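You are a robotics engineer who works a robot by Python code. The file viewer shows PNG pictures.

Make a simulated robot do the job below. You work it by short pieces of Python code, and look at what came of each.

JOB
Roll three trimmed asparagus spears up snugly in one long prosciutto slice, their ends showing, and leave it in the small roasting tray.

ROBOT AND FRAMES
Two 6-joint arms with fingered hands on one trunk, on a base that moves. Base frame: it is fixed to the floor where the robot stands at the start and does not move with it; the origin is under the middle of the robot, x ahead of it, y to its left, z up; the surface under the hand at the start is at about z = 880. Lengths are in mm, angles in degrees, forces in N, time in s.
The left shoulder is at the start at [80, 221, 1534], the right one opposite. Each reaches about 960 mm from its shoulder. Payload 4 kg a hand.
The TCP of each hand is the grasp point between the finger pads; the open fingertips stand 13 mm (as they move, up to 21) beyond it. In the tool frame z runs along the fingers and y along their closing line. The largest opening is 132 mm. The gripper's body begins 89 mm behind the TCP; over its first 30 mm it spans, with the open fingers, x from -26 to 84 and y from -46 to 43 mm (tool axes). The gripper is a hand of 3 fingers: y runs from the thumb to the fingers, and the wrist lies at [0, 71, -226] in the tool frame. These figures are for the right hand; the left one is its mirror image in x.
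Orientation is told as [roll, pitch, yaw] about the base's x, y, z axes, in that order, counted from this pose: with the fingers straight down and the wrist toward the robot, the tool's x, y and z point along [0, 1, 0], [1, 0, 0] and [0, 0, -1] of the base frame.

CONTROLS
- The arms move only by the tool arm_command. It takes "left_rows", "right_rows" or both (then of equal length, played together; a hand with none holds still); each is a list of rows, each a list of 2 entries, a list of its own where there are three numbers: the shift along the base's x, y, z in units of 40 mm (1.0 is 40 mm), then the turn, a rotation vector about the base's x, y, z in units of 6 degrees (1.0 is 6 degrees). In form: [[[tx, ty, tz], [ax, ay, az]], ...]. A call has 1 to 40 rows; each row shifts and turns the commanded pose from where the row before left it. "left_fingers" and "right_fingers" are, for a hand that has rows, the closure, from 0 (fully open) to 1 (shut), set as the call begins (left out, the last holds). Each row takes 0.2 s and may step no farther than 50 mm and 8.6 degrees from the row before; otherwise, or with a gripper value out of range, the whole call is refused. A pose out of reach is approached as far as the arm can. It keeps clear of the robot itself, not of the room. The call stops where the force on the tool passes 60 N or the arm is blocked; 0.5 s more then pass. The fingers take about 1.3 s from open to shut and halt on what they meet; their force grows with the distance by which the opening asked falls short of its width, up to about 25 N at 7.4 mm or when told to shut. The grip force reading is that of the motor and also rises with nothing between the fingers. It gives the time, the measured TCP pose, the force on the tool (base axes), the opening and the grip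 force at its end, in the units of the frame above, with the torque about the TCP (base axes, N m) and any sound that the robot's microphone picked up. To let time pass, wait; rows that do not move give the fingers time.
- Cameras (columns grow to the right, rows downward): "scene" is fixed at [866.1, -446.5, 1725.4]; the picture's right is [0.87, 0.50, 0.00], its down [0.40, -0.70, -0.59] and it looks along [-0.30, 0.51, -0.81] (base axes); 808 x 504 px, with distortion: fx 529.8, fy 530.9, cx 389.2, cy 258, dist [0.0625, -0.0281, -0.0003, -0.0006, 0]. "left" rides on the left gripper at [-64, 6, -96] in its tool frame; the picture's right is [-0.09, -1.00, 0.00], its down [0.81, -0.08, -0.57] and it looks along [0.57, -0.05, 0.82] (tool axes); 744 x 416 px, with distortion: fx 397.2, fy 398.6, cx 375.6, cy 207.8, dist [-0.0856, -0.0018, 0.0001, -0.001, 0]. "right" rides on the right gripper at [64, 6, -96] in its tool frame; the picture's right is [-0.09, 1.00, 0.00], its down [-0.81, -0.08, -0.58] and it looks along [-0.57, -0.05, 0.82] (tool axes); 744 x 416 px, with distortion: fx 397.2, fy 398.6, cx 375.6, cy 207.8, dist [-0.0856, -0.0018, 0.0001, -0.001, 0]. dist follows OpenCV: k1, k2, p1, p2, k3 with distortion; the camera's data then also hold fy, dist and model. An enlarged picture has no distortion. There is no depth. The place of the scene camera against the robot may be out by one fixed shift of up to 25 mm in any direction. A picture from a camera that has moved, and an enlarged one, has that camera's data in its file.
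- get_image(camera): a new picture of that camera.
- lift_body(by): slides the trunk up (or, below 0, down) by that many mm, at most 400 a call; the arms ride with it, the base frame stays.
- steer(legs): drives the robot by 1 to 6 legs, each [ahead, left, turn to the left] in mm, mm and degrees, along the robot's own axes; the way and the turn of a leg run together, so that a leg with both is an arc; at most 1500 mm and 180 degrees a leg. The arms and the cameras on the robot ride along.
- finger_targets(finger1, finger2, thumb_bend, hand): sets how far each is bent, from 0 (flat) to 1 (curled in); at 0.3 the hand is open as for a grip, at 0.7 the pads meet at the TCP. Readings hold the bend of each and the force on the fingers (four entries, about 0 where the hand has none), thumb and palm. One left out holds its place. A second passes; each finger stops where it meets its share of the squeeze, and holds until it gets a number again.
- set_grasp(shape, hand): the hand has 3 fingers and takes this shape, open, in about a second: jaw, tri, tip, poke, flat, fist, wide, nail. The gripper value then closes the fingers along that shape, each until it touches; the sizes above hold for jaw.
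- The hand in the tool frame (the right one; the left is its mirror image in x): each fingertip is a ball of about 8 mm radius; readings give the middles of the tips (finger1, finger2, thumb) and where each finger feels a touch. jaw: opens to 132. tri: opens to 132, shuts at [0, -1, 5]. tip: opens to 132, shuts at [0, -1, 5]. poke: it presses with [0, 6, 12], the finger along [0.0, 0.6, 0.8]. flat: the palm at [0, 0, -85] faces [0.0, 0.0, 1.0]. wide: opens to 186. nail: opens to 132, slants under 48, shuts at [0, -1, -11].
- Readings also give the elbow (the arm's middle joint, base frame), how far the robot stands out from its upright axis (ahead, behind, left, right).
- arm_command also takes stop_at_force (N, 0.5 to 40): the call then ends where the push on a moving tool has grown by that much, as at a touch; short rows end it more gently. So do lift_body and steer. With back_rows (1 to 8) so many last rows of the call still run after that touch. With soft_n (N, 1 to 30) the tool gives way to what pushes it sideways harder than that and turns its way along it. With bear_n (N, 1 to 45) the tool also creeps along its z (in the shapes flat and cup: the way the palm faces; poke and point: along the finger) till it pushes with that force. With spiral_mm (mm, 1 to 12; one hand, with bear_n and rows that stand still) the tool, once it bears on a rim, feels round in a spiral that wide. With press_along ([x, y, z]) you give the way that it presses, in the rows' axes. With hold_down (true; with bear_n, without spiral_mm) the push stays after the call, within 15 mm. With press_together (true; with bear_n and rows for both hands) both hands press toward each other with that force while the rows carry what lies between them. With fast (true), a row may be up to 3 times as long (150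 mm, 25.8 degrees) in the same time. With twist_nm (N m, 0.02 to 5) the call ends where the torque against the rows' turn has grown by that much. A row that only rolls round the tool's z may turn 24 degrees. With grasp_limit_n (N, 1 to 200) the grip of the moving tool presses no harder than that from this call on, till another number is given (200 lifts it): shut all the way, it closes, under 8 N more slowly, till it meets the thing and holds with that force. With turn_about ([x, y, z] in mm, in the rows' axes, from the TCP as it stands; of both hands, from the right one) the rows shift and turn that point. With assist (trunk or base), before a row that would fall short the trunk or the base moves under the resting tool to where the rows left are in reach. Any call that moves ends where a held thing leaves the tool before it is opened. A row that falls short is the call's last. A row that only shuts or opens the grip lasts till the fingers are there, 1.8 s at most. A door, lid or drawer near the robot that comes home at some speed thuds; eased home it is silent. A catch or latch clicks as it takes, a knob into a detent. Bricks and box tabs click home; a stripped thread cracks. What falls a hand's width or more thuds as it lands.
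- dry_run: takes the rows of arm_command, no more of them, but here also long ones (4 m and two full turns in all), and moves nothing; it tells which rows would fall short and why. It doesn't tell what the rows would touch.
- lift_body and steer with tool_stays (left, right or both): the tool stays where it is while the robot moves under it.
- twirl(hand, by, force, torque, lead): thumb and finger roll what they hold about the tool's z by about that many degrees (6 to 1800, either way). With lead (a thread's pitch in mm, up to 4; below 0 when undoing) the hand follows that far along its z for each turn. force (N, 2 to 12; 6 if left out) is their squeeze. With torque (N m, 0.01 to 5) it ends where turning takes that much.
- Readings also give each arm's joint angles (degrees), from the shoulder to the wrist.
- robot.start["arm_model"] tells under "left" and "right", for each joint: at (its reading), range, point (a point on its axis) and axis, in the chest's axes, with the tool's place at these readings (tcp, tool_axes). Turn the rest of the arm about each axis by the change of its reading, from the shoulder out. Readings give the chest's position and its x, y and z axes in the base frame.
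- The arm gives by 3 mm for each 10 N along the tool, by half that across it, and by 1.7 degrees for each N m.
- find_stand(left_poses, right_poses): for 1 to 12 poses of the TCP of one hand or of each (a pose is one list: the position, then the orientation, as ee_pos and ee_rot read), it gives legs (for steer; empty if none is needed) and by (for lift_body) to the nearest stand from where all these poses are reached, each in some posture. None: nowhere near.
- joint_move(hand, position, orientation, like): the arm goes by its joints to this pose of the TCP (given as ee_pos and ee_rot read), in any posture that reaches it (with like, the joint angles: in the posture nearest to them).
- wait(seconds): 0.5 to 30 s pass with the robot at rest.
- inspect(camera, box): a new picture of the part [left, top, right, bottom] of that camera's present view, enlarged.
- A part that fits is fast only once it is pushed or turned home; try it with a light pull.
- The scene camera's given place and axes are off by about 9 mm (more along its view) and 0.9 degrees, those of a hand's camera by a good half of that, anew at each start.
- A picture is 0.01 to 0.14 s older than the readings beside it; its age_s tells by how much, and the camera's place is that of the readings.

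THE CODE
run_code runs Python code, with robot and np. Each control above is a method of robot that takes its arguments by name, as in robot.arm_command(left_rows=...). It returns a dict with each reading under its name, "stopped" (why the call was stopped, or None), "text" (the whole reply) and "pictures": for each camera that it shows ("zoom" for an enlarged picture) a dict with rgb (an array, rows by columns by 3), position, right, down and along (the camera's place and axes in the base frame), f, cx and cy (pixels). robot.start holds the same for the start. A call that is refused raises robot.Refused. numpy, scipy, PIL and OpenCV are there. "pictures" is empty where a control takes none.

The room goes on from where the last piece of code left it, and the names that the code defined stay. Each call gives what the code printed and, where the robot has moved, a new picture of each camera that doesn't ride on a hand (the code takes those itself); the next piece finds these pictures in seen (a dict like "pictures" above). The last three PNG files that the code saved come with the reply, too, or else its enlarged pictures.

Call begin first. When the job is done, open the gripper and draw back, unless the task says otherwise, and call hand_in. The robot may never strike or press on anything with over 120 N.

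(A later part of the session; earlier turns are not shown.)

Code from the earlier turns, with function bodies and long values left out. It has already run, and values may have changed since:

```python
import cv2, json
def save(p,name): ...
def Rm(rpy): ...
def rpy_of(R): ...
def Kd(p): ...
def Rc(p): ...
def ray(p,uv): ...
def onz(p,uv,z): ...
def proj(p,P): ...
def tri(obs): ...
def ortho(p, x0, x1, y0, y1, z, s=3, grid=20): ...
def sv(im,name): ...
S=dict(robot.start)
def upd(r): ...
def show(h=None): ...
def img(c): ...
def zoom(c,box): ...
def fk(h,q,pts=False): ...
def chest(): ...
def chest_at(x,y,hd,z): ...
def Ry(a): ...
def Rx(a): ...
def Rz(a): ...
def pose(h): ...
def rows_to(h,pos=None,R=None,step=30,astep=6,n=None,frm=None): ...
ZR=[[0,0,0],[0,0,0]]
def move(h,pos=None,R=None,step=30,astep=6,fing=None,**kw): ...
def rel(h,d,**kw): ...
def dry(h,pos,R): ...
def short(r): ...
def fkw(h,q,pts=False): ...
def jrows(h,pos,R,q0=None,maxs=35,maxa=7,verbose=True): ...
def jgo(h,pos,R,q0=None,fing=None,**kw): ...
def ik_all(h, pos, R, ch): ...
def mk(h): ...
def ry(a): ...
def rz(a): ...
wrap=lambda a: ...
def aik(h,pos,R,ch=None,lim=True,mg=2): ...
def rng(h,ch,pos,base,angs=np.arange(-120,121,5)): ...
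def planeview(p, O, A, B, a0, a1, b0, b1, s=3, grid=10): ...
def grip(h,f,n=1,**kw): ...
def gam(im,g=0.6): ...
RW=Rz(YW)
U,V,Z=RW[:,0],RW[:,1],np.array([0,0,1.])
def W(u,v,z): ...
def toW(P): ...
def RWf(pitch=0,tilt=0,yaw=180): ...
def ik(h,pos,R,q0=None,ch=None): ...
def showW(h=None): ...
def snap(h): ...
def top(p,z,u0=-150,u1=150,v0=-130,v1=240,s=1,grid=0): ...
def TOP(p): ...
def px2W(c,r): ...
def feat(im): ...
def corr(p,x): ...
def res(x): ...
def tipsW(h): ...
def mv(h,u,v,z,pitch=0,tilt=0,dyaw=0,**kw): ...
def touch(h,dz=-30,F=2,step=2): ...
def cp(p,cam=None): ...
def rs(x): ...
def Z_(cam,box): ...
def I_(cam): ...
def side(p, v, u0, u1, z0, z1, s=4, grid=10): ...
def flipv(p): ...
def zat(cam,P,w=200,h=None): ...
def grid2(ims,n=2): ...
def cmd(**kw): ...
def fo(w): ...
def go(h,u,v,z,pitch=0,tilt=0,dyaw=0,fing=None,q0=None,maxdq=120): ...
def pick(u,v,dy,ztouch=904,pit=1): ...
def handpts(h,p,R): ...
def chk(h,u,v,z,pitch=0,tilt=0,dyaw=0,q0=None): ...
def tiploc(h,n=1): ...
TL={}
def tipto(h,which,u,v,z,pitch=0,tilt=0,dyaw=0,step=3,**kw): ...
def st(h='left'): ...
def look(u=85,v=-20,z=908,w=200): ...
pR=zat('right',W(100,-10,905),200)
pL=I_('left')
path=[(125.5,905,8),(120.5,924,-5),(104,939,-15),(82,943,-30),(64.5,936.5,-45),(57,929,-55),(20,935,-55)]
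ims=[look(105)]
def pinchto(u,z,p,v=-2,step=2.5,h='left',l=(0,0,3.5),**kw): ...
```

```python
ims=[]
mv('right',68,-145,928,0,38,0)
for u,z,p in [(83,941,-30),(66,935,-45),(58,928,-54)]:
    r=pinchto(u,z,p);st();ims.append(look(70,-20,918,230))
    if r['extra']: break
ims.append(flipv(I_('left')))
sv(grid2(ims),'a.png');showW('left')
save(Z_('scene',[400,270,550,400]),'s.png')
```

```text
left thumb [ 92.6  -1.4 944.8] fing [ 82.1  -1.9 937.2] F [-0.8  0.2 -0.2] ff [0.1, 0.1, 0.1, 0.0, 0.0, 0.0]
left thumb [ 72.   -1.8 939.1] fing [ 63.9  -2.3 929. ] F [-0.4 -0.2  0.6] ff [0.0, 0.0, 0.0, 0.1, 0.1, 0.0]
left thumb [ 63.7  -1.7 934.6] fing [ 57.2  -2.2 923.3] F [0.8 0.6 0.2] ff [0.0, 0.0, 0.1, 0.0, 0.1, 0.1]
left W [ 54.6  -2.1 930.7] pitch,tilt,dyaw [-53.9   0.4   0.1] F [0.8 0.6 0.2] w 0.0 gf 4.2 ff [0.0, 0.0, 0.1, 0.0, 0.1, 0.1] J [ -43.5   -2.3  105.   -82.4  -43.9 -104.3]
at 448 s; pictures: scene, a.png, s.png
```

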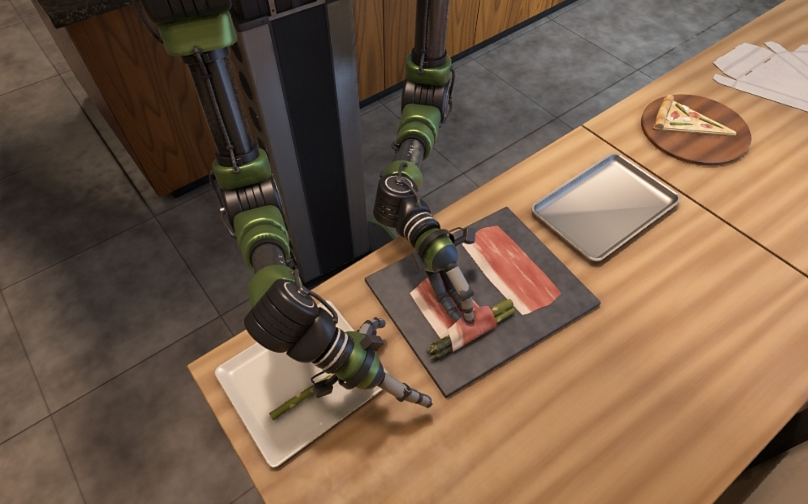

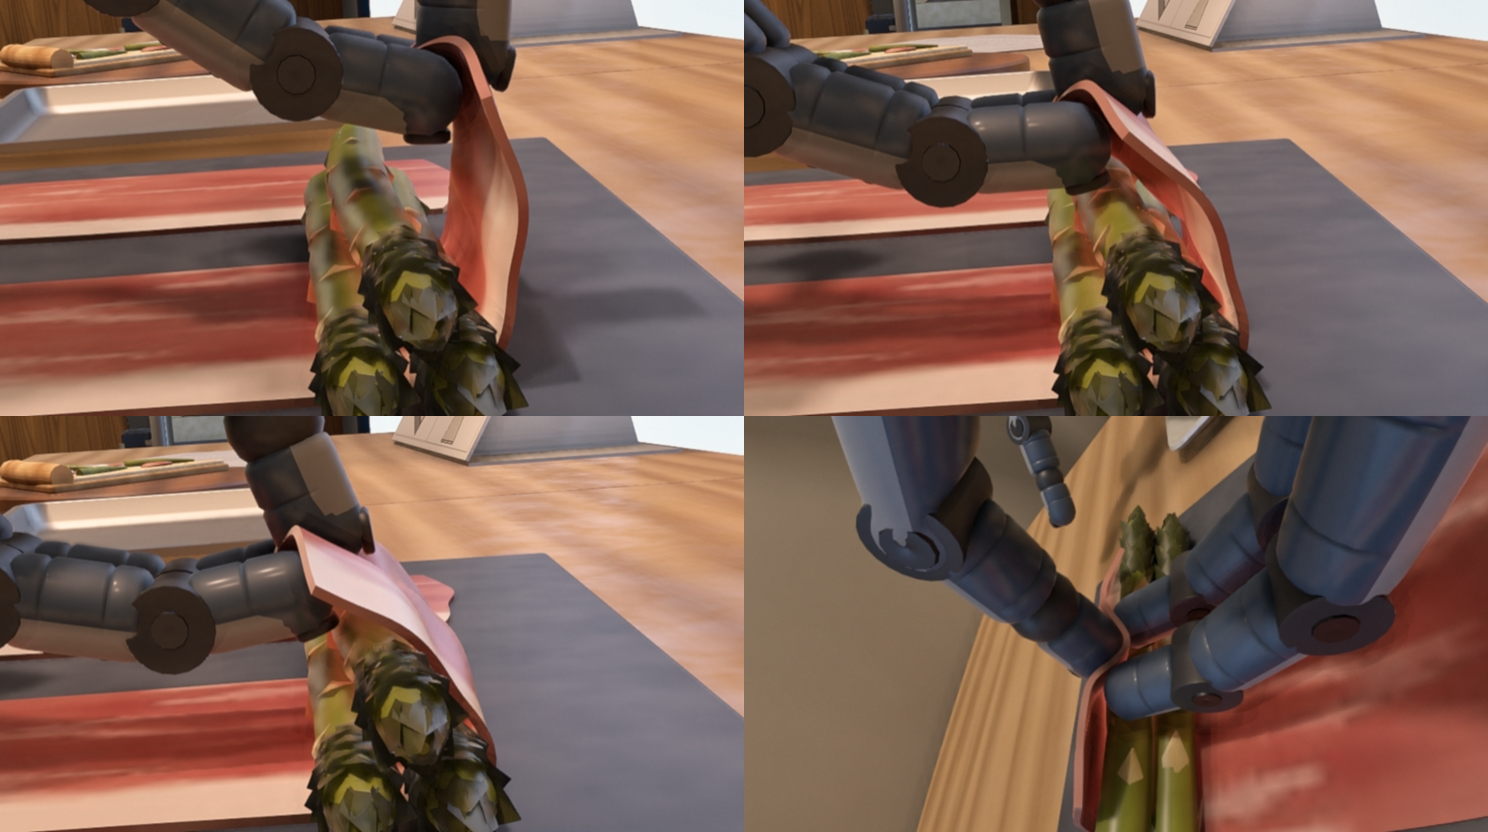

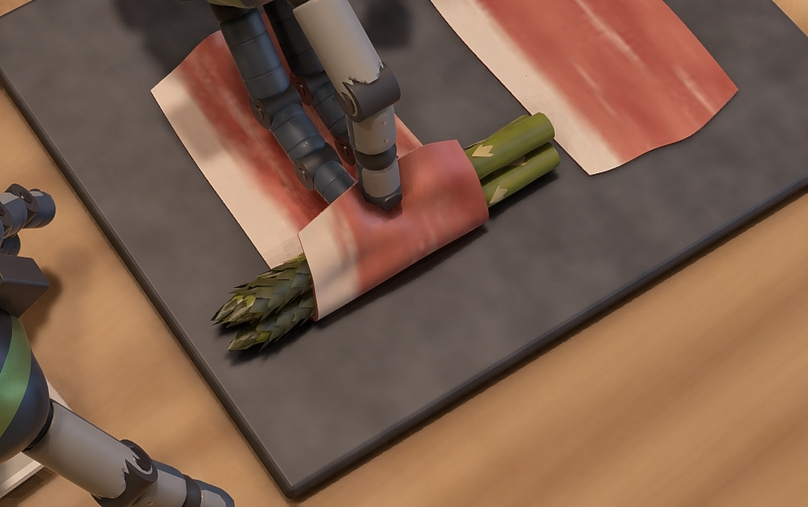

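```python
pR=zat('right',W(70,-48,910),200)
a=side(pR,-48,30,110,885,940,s=9,grid=5)
pL=I_('left')
b=side(pL,30,30,110,885,940,s=9,grid=5)
sv(np.hstack([a,b]),'a.png')
mv('right',90,-200,990,0,33,0,step=15)
go('right',120,-260,1100,0,28,0)
print(aik('right',W(150,-200,1080),RWf(0,0,180-30)))
rows,PP,RR=jrows('right',W(150,-200,1080),RWf(0,0,180-30),[0,30,0,90,-20,-90,-150])
A=np.array([handpts('right',p,R) for p,R in zip(PP,RR)])
print(np.c_[A.min(1),A.max(1)][::4])
```

```text
[array([  -3.2,   39.6,    0. ,   97.4,  -21.2, -100.9, -157.6]), array([ -3.2,  39.6,   0. ,  97.4, 158.8, 100.9,  22.4])]
q [  -3.2   39.6    0.    97.4  -21.2 -100.9 -157.6] n 45 minz 1081.0
[[  35.9 -392.4 1077.4  202.4 -228.9 1301.8]
 [  52.9 -366.1 1090.   268.9 -180.2 1302.2]
 [  59.1 -340.2 1136.2  305.2 -147.2 1330.6]
 [  64.7 -326.1 1205.1  314.7 -141.4 1390.3]
 [  69.8 -328.8 1274.5  308.  -164.4 1447.8]
 [  74.3 -354.6 1303.4  311.8 -189.7 1490.5]
 [  78.3 -378.6 1303.7  317.7 -228.7 1495.7]
 [  81.7 -397.9 1282.2  321.9 -243.5 1455.1]
 [  84.5 -409.5 1213.6  322.2 -225.1 1396.2]
 [  86.6 -394.7 1139.8  327.9 -206.6 1331.8]
 [  88.  -348.2 1085.7  308.9 -183.  1305.8]
 [  75.4 -307.  1066.4  256.8 -143.2 1306.3]]
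at 451 s; pictures: scene, a.png
```

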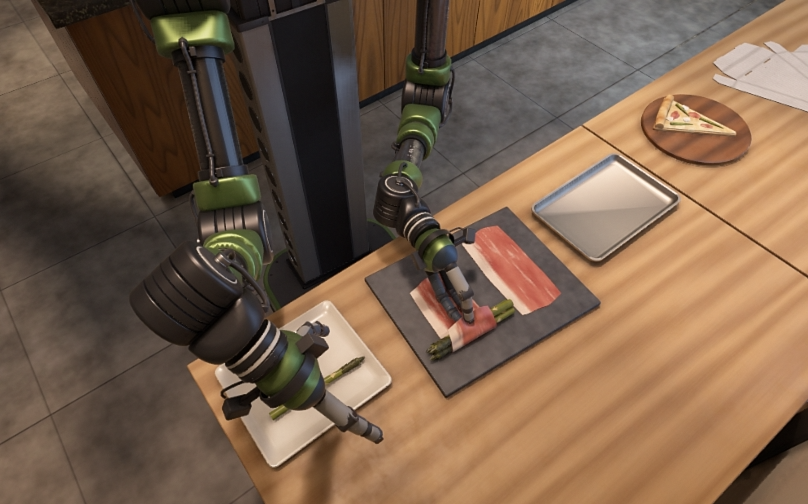

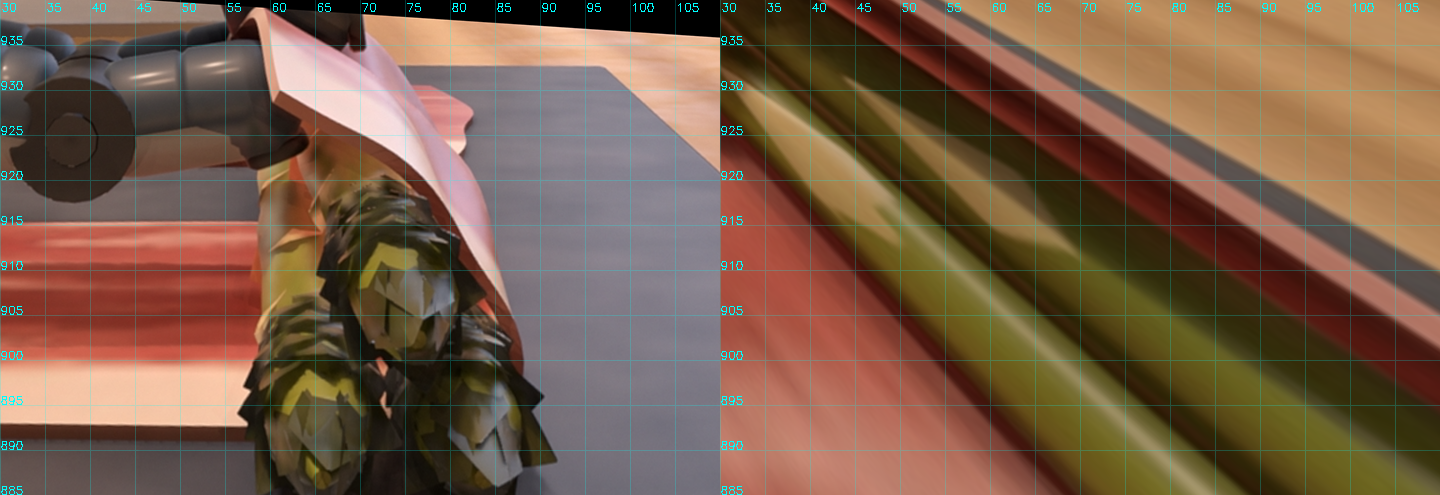

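```python
go('right',150,-200,1080,0,0,-30,q0=[0,30,0,90,-20,-90,-150],maxdq=250)
grip('right',fo(105),3);TL['right']=tiploc('right');print(TL['right'])
showW()
R=RWf(5,0,181.5);l=(TL['right'][0]+TL['right'][1])/2
r1=rows_to('right',W(115,-2,975)-R@l,R,step=25);r2=rows_to('right',W(81,-2,925)-R@l,R,step=10,frm=(W(115,-2,975)-R@l,R))
print(robot.dry_run(right_rows=r1+r2)['text'])
```

```text
[[ 11.8  61.    5.1]
 [-12.3  60.6   5.4]
 [  0.7 -61.6   4.3]]
left W [ 54.7  -2.  930.7] pitch,tilt,dyaw [-53.9   0.4   0.1] F [-0.7 -0.6  0.2] w 0.0 gf 3.9 ff [0.1, 0.1, 0.0, 0.0, 0.0, 0.0] J [ -43.5   -2.4  105.1  -82.4  -43.9 -104.3]
right W [ 154.8 -203.4 1080. ] pitch,tilt,dyaw [ -0.6   0.1 -30. ] F [-0.3 -0.1 -0.7] w 105.7 gf 0.1 ff [0.0, 0.0, 0.0, 0.0, 0.0, 0.1] J [  -2.7   39.1   98.7  -20.8 -101.2 -157.9]
every row is in reach
right fingertips at the last pose, as now bent (base frame): [[766.0, -29.0, 924.0], [777.0, -8.0, 924.0], [880.0, -72.0, 915.0]]
at 464 s; pictures: scene
```

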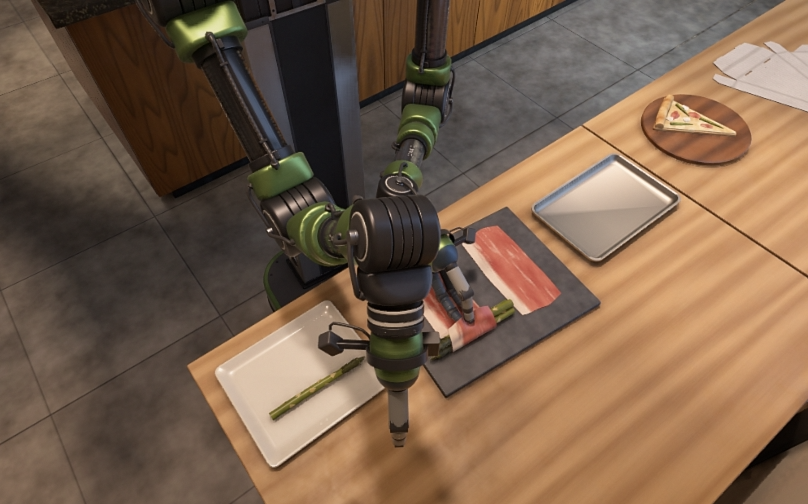

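```python
cmd(right_rows=r1)
tipto('right','f',89,-2,936,5,0,1.5,step=6);st('right');showW()
sv(grid2([flipv(I_('right')),flipv(I_('left')),Z_('scene',[420,285,540,375])['rgb']]),'a.png')
```

```text
right thumb [213.4  -0.2 926.8] fing [ 91.3  -3.3 936.1] F [-0.3 -0.6 -0.2] ff [0.1, 0.1, 0.1, 0.0, 0.1, 0.1]
left W [ 55.5   0.3 930.4] pitch,tilt,dyaw [-53.9   0.3   0.2] F [-0.8 -0.1 -1.3] w 0.0 gf 4.2 ff [0.0, 0.1, 0.1, 0.1, 0.0, 0.0] J [ -43.5   -2.3  105.1  -82.4  -43.9 -104.3]
right W [152.3  -1.6 936.2] pitch,tilt,dyaw [4.8 0.1 1.9] F [-0.3 -0.6 -0.2] w 105.7 gf 0.1 ff [0.1, 0.1, 0.1, 0.0, 0.1, 0.1] J [ -19.2   34.    81.5   -9.8  -81.6 -163.9]
at 468 s; pictures: scene, a.png
```

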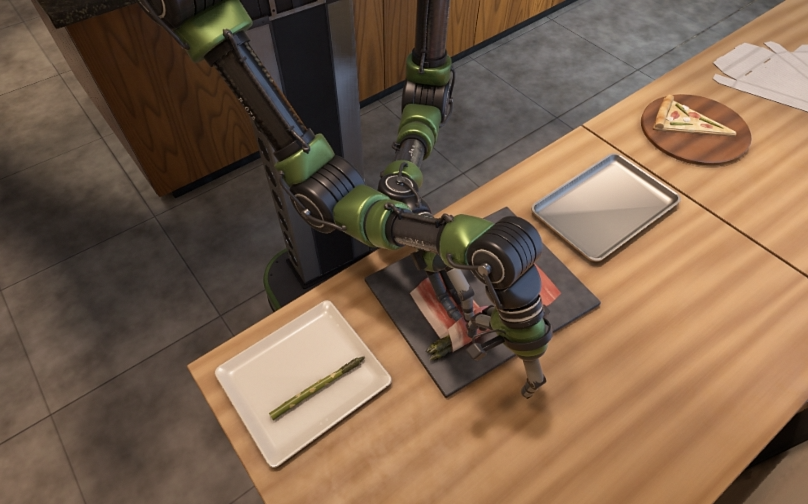

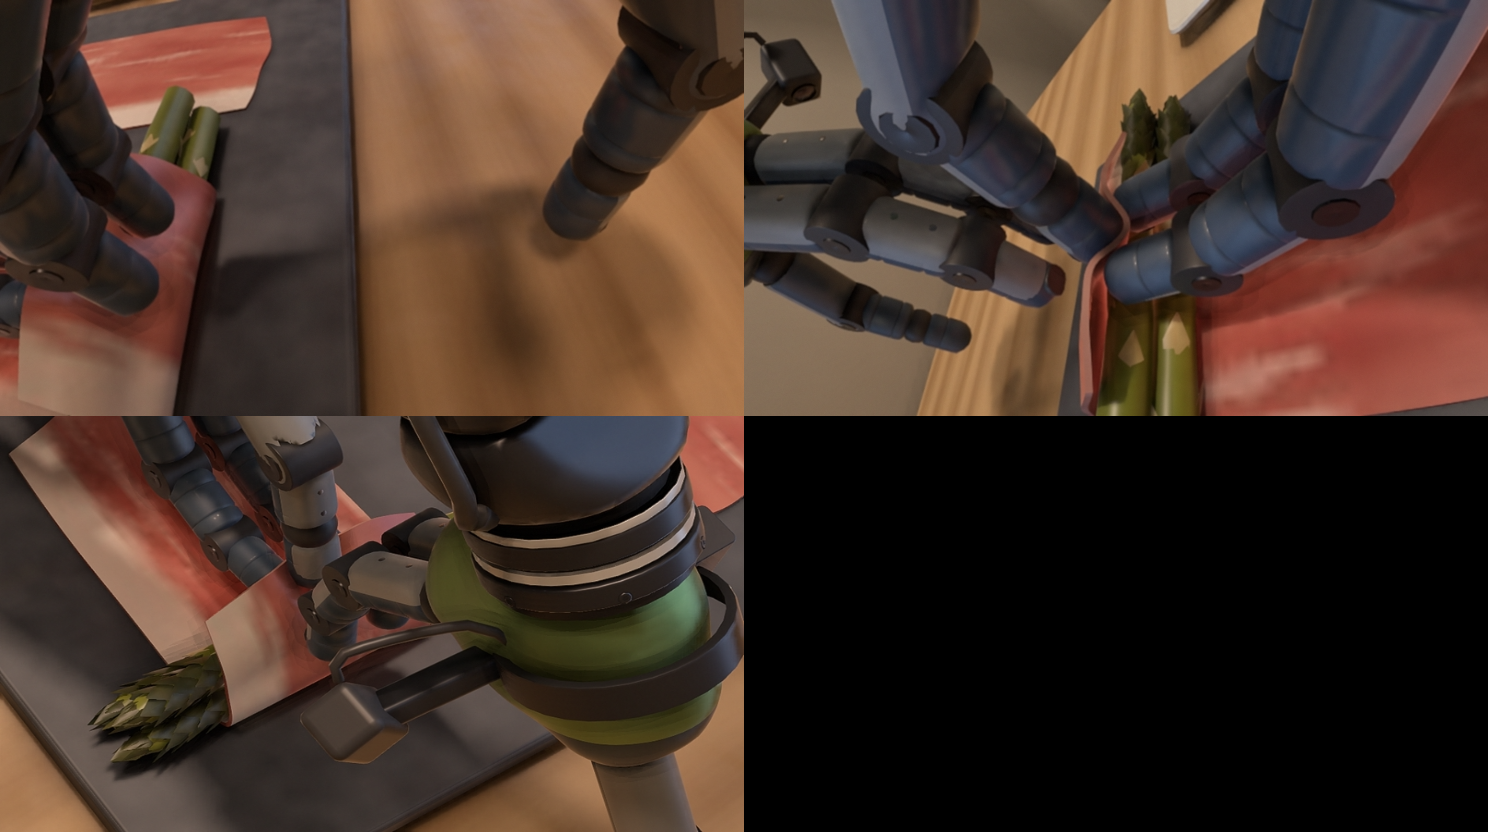

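```python
tipto('right','f',80,-2,934,5,0,1.5,step=3);st('right')
r=touch('right',-10,1.0,0.6);st('right')
upd(robot.wait(seconds=1));st('right');st('left')
sv(grid2([flipv(I_('right')),flipv(I_('left')),Z_('scene',[420,285,540,375])['rgb']]),'a.png')
```

```text
right thumb [202.6  -0.7 924. ] fing [ 80.6  -2.5 933.3] F [ 0.3 -0.2 -0.5] ff [0.0, 0.1, 0.0, 0.0, 0.0, 0.0]
NOTE: ["stopped in row 8 (right hand): the force on the tool changed by as much as was asked (hand on the other arm); the commanded pose now lies on the row's line, as "]
right thumb [202.6  -0.1 919.8] fing [ 80.6  -2.4 929.8] F [ 1.3 -1.6  0.7] ff [0.0, 0.0, 0.0, 0.0, 0.1, 0.0]
right thumb [202.7   0.  919.9] fing [ 80.7  -2.2 929.7] F [1.2 0.1 1.1] ff [0.0, 0.1, 0.0, 0.0, 0.0, 0.0]
left thumb [ 64.4   0.8 934.4] fing [ 57.9   0.2 923.1] F [-0.2  0.1 -0.2] ff [0.1, 0.0, 0.0, 0.1, 0.0, 0.0]
at 473 s; pictures: scene, a.png
```

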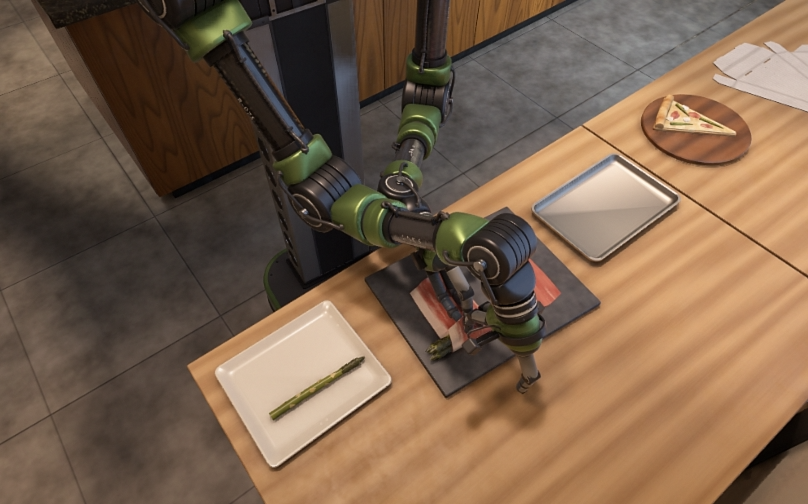

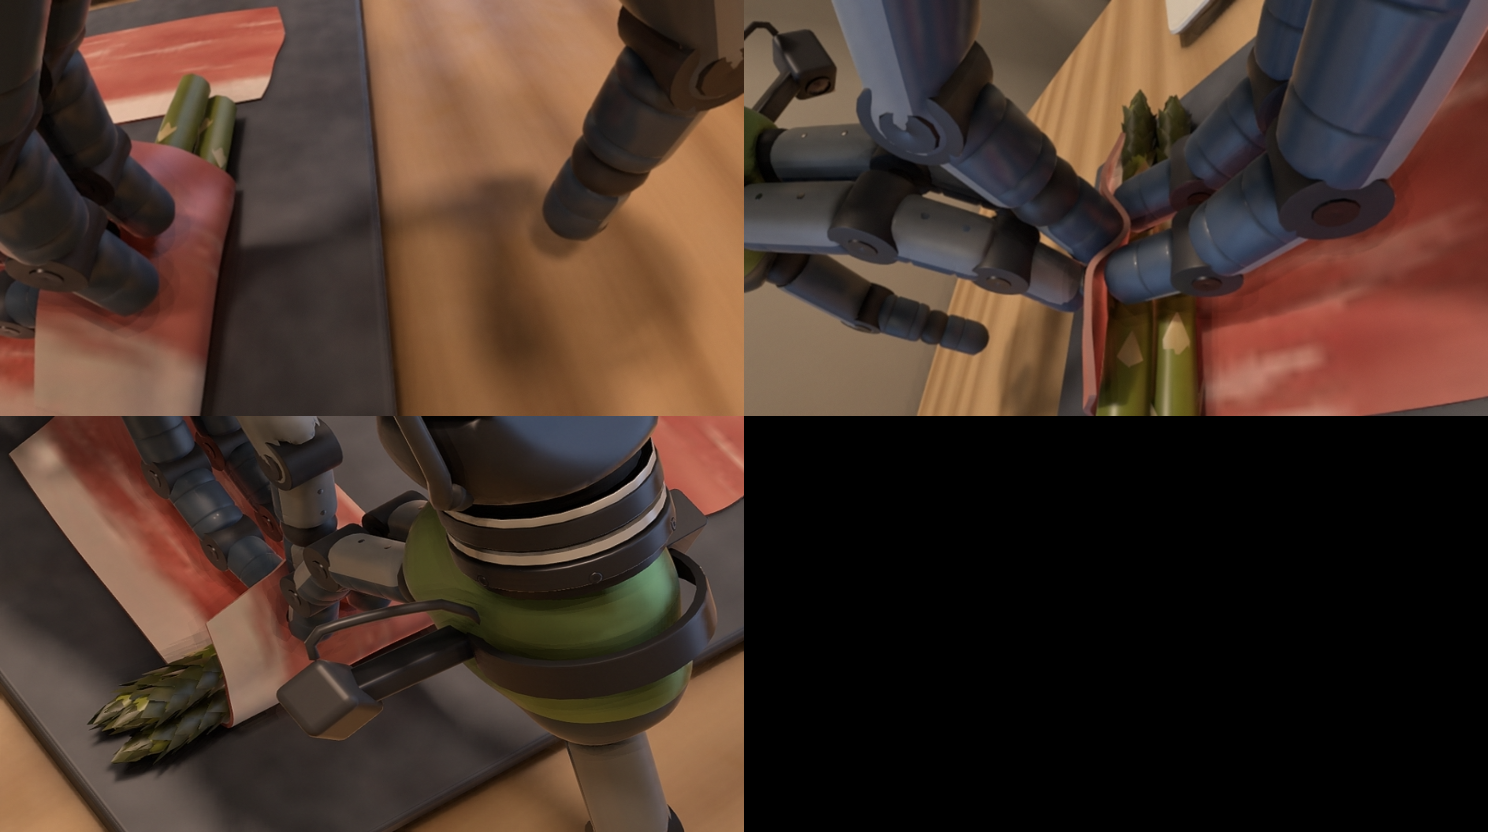

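```python
rel('right',6*U+1*Z,step=3);st('right')
tipto('right','f',87.5,-1,925,5,0,1.5,step=2);st('right')
d=(-0.75*U-0.66*Z)
r=cmd(right_rows=[[list(d*0.6/40),[0,0,0]]]*8,stop_at_force=0.8);st('right')
upd(robot.wait(seconds=1));st('right');st('left')
sv(grid2([flipv(I_('right')),flipv(I_('left')),Z_('scene',[420,285,540,375])['rgb']]),'a.png')
```

```text
right thumb [207.5  -0.8 920.5] fing [ 85.5  -3.  930.3] F [0.1 0.6 0.3] ff [0.0, 0.0, 0.0, 0.0, 0.1, 0.0]
right thumb [209.9   2.  916.8] fing [ 87.9  -0.2 926.6] F [ 0.4  0.2 -0.7] ff [0.0, 0.0, 0.0, 0.1, 0.1, 0.0]
right thumb [206.7   1.3 913. ] fing [ 85.   -1.1 922.6] F [ 0.1 -0.3 -0.1] ff [0.0, 0.1, 0.1, 0.0, 0.0, 0.0]
right thumb [206.8   1.1 912.7] fing [ 84.7  -1.1 922.7] F [-0.8  0.4  1.3] ff [0.0, 0.0, 0.0, 0.1, 0.0, 0.0]
left thumb [ 64.5   0.8 934.5] fing [ 58.    0.3 923.2] F [ 0.3 -0.1  1.1] ff [0.1, 0.9, 0.0, 0.1, 0.0, 0.1]
at 478 s; pictures: scene, a.png
```

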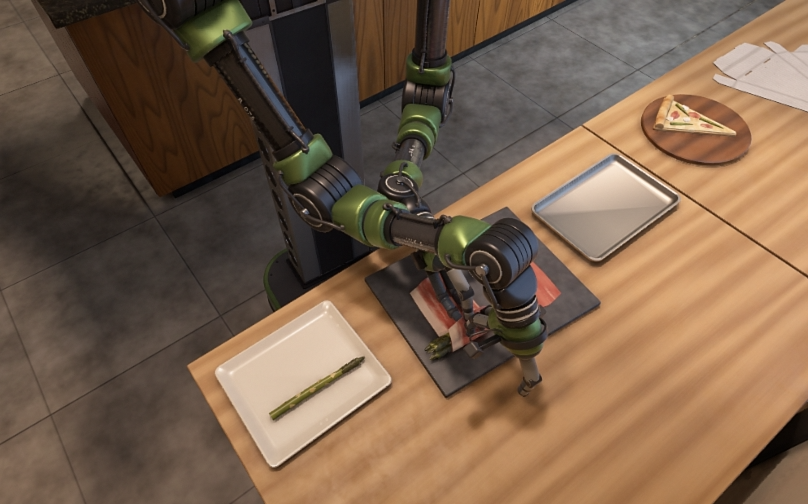

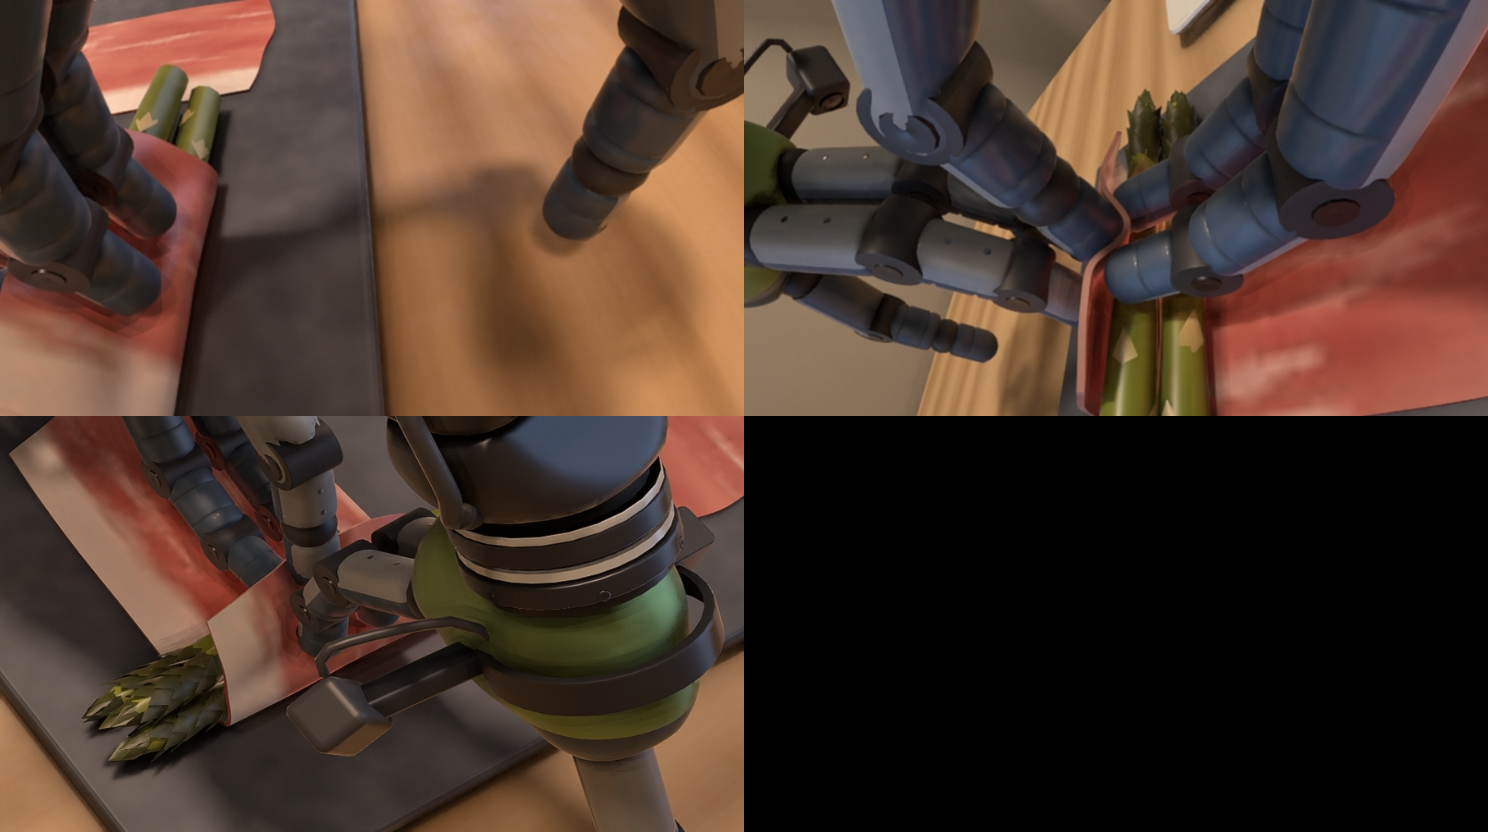

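```python
d=(-0.97*U+0.15*Z)
cmd(left_rows=[[list(d*2.5/40),[0,0,0]]]*4,left_fingers=fo(4));st('left')
a=flipv(I_('left'))
cmd(left_rows=[[list(d*6/40),[0,0,0]]]*5);st('left');st('right')
b=flipv(I_('left'));c=flipv(I_('right'))
sv(grid2([a,b,c,Z_('scene',[420,285,540,375])['rgb']]),'a.png')
for a in [(60,150,930,0,-38,0),(60,150,930,0,-38,15),(0,150,930,0,-38,0),(60,150,935,-20,-35,0)]:
    print(a,aik('left',W(*a[:3]),RWf(a[3],a[4],180+a[5])))
showW('left')
```

```text
left thumb [ 54.8   0.2 938.4] fing [ 43.2  -0.  921. ] F [-0.8  0.  -0.1] ff [0.0, 0.1, 0.1, 0.0, 0.0, 0.1]
left thumb [ 26.4  -0.8 942.7] fing [ 14.8  -1.  925.3] F [0.8 0.3 0.1] ff [0.0, 0.0, 0.0, 0.0, 0.0, 0.0]
right thumb [206.5   1.3 912.7] fing [ 84.5  -1.2 922.7] F [ 0.6 -0.8  1. ] ff [0.1, 0.1, 0.0, 0.1, 0.0, 0.0]
(60, 150, 930, 0, -38, 0) [array([   5.3,   11. ,    0. ,  106.4,   33.2,  -75.1, -167.1]), array([   5.3,   11. ,    0. ,  106.4, -146.8,   75.1,   12.9])]
(60, 150, 930, 0, -38, 15) [array([   3.3,   11.8,    0. ,  107.3,   22.5,  -79.3, -151.2]), array([   3.3,   11.8,    0. ,  107.3, -157.5,   79.3,   28.8])]
(0, 150, 930, 0, -38, 0) [array([   6.1,    2.5,    0. ,  117.1,   33.4,  -77.4, -166.5]), array([   6.1,    2.5,    0. ,  117.1, -146.6,   77.4,   13.5])]
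(60, 150, 935, -20, -35, 0) [array([   4.7,    1.2,    0. ,  114.4, -142.9,   56.8,   -0.4])]
left W [ 16.8  -1.2 936.2] pitch,tilt,dyaw [-53.9   0.3   0.2] F [0.8 0.3 0.1] w 3.9 gf 0.1 ff [0.0, 0.0, 0.0, 0.0, 0.0, 0.0] J [ -48.    -6.1  109.9  -83.   -48.4 -104.9]
at 481 s; pictures: scene, a.png
```

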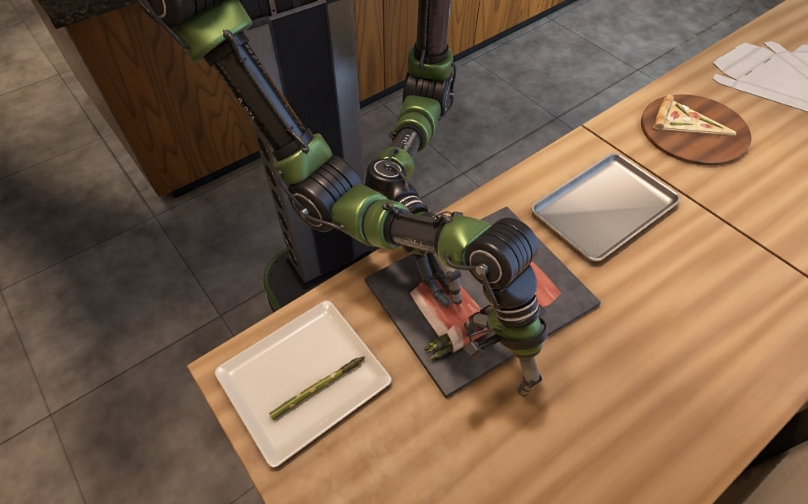

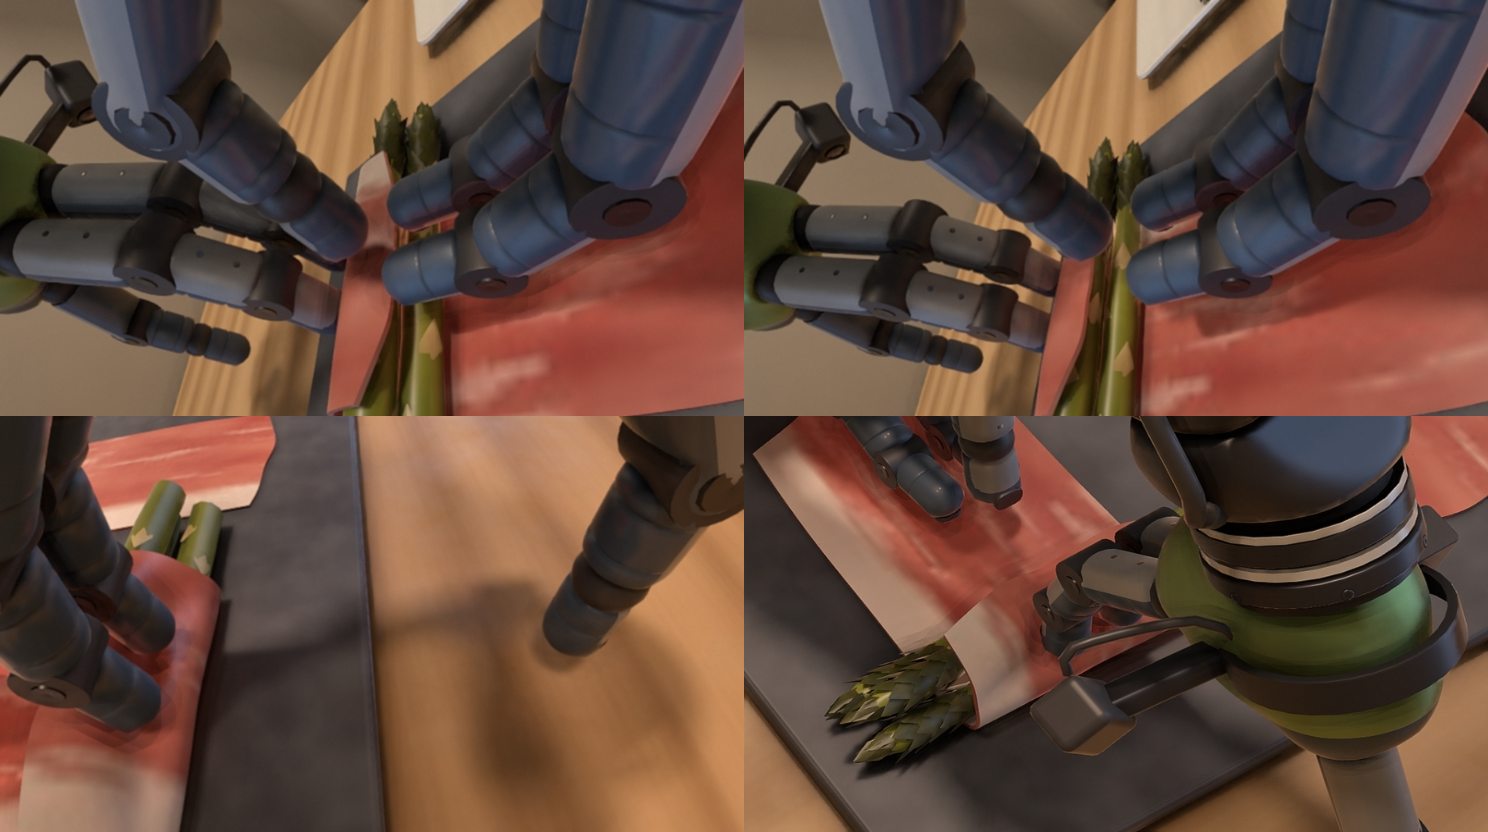

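```python
mv('left',10,110,960,-45,0,5,step=15)
print(dry('left',W(45,170,975),RWf(-5,-30,188)))
r=mv('left',45,170,975,-5,-30,8,step=15)
r=mv('left',55,160,935,0,-38,4,step=10,fing=0)
showW()
def lookL(u=70,v=45,z=908,w=230): 
    p=zat('left',W(u,v,z),w);return p
pL=lookL()
sv(np.vstack([flipv(pL)[:416],cv2.resize(side(pL,88,20,110,880,930,s=8.3,grid=5),(744,416))]),'a.png')
```

```text
every row is in reach
left fingertips at the last pose, as now bent (base frame): [[815.0, 160.0, 964.0], [808.0, 141.0, 976.0], [831.0, 144.0, 971.0]]
left W [ 55.3 159.7 935.6] pitch,tilt,dyaw [ -0.8 -37.8   4.7] F [0.6 0.3 0.2] w 131.9 gf 0.0 ff [0.0, 0.0, 0.1, 0.1, 0.0, 0.0] J [   6.1    9.8  109.8   30.6  -77.7 -162.8]
right W [145.6   0.9 922.3] pitch,tilt,dyaw [5.  0.2 1.4] F [-0.7  0.2 -0.6] w 106.2 gf 0.0 ff [0.1, 0.0, 0.1, 0.1, 0.0, 0.0] J [ -19.9   32.3   82.   -10.5  -80.7 -162.7]
at 487 s; pictures: scene, a.png
```

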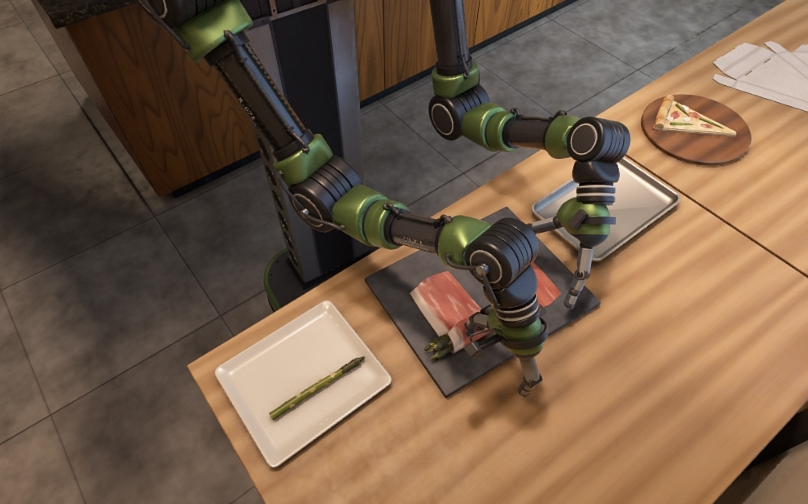

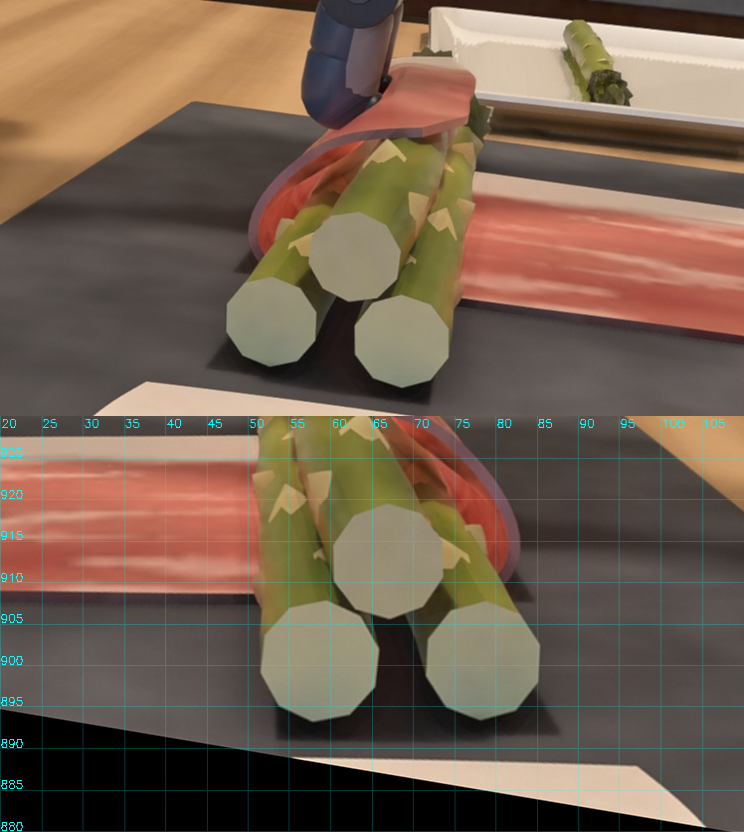

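```python
def LV(u=65,w=200):
    p=zat('left',W(u,45,908),w)
    return cv2.resize(side(p,47,u-45,u+45,880,935,s=8.3,grid=5),(744,456))
def gridn(ims,n=2):
    ims=list(ims)
    while len(ims)%n: ims.append(ims[0]*0)
    return np.vstack([np.hstack(ims[i:i+n]) for i in range(0,len(ims),n)])
def fstep(du,dz,dv=0,h='right',step=0.8,**kw):
    d=du*U+dz*Z+dv*V;n=max(1,int(np.ceil(np.linalg.norm(d)/step)))
    r=cmd(**{h+'_rows':[[list(d/n/40),[0,0,0]]]*n},**kw)
    t=tipsW(h);print('fing',(t[0]+t[1])/2,'F',np.array(S[h+'_ft_force'])@RW,'ff',S[h+'_finger forces'][:2]);return r
mv('left',66,150,926,0,-42,4,step=8)
ims=[LV()]
for du,dz in [(-3,2.6),(-3.5,1.8),(-3.5,0.9)]:
    fstep(du,dz);ims.append(LV())
sv(gridn(ims),'a.png')
```

```text
fing [ 80.7  -0.9 925. ] F [0.1 0.4 0.1] ff [0.0, 0.0]
fing [ 80.5  -1.4 926.9] F [-1.1  1.1  0.2] ff [0.0, 0.0]
fing [ 76.7  -1.7 926.1] F [ 0.6 -0.6 -0.1] ff [0.0, 0.1]
at 493 s; pictures: scene, a.png
```

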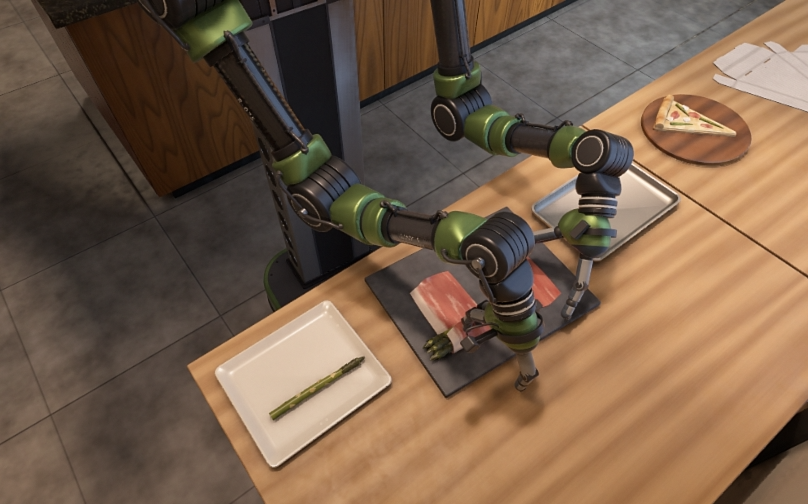

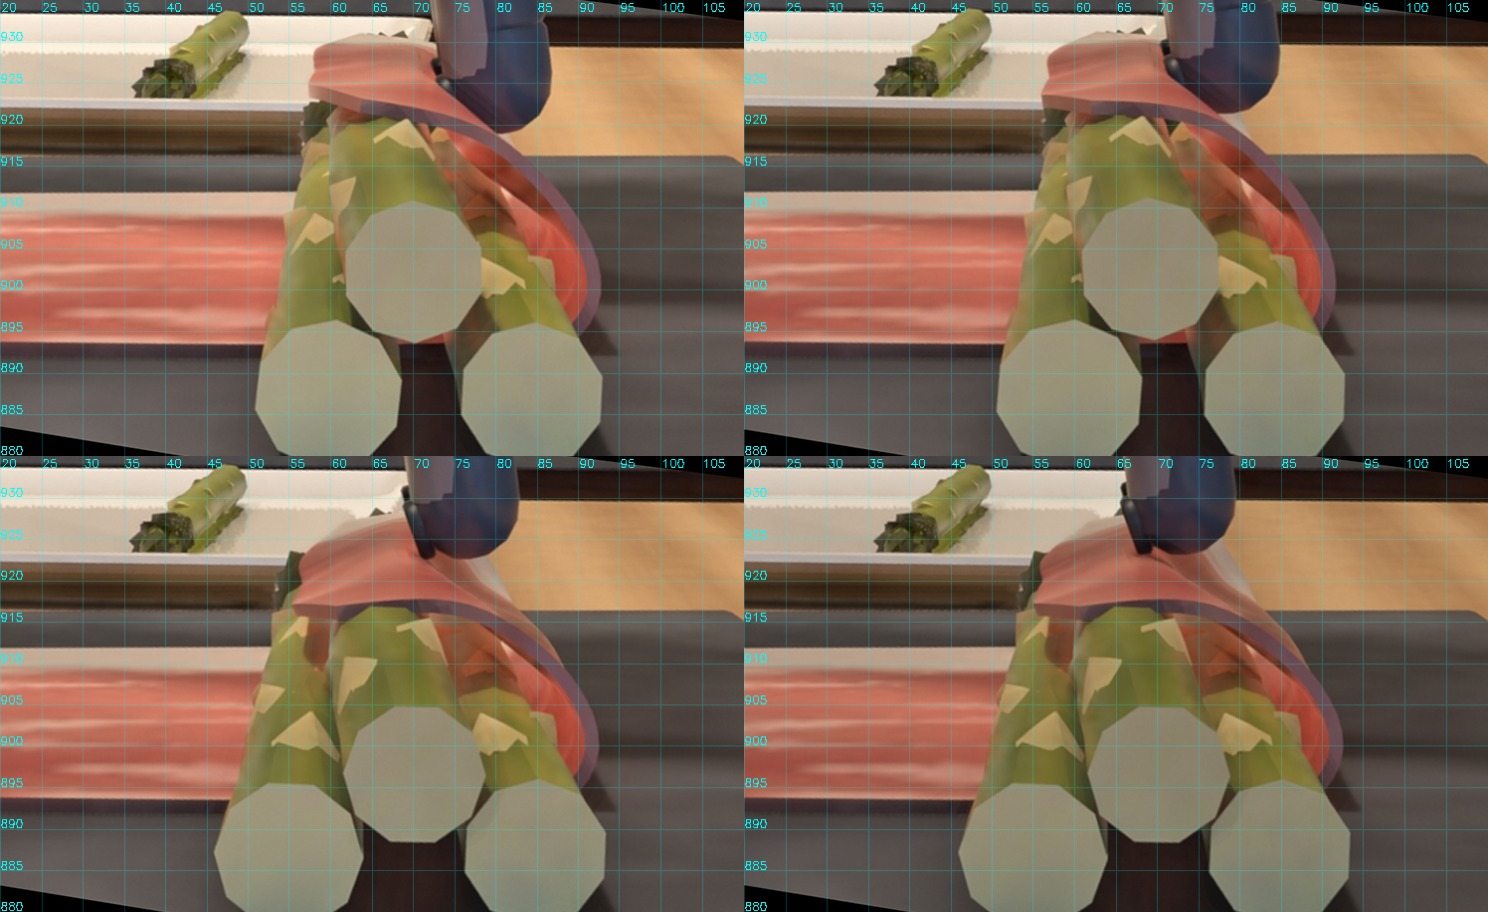

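```python
ims=[]
for du,dz in [(2,4),(4,6),(6,8)]:
    fstep(du,dz,step=1.2);ims.append(LV())
upd(robot.wait(seconds=2));ims.append(LV())
sv(gridn(ims),'a.png')
```

```text
fing [ 76.5  -1.  931.8] F [0.3 0.1 0.1] ff [0.1, 0.0]
fing [ 80.6  -0.9 937.2] F [-0.8 -0.8  0.8] ff [0.1, 0.1]
fing [ 87.1   0.  946.5] F [0.3 0.6 0.3] ff [0.1, 0.1]
at 500 s; pictures: scene, a.png
```

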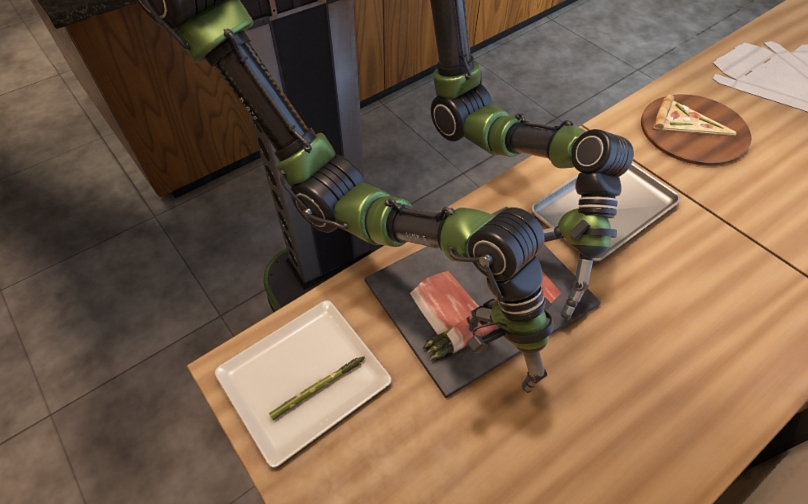

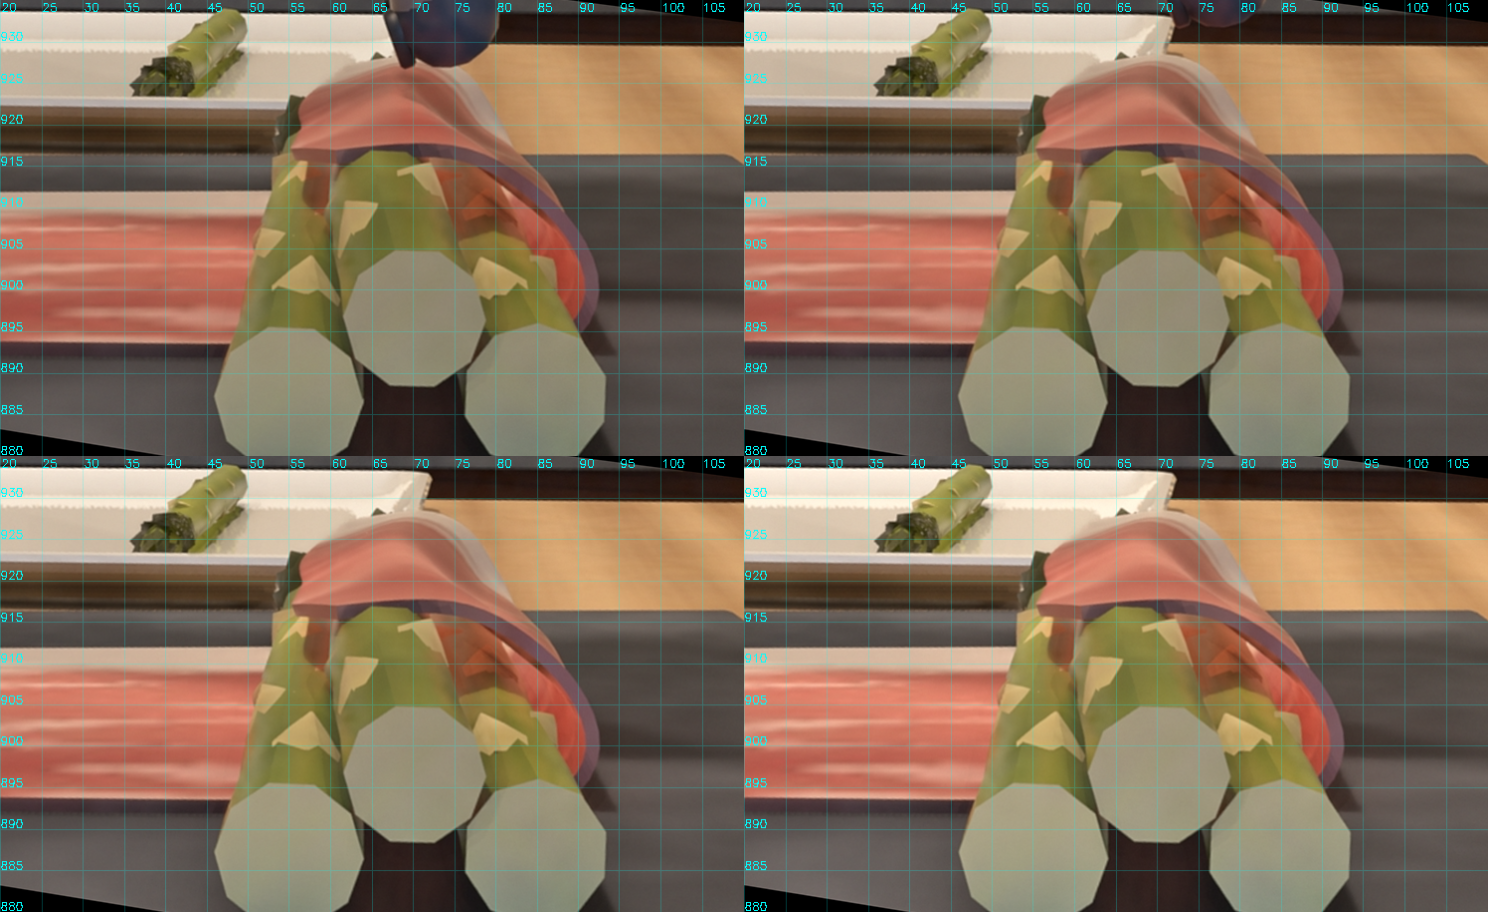

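```python
mv('right',90,-5,985,0,0,0,step=15)
mv('right',60,-60,985,0,0,-5,step=15)
pR=I_('right')
a=top(pR,906,20,120,-100,100,s=5,grid=10)
mv('right',40,-30,1000,-25,0,-5,step=15)
pR2=zat('right',W(62,0,905),420)
sv(a,'o.png');sv(flipv(pR2),'a.png')
```

```text
at 504 s; pictures: scene, o.png, a.png
```

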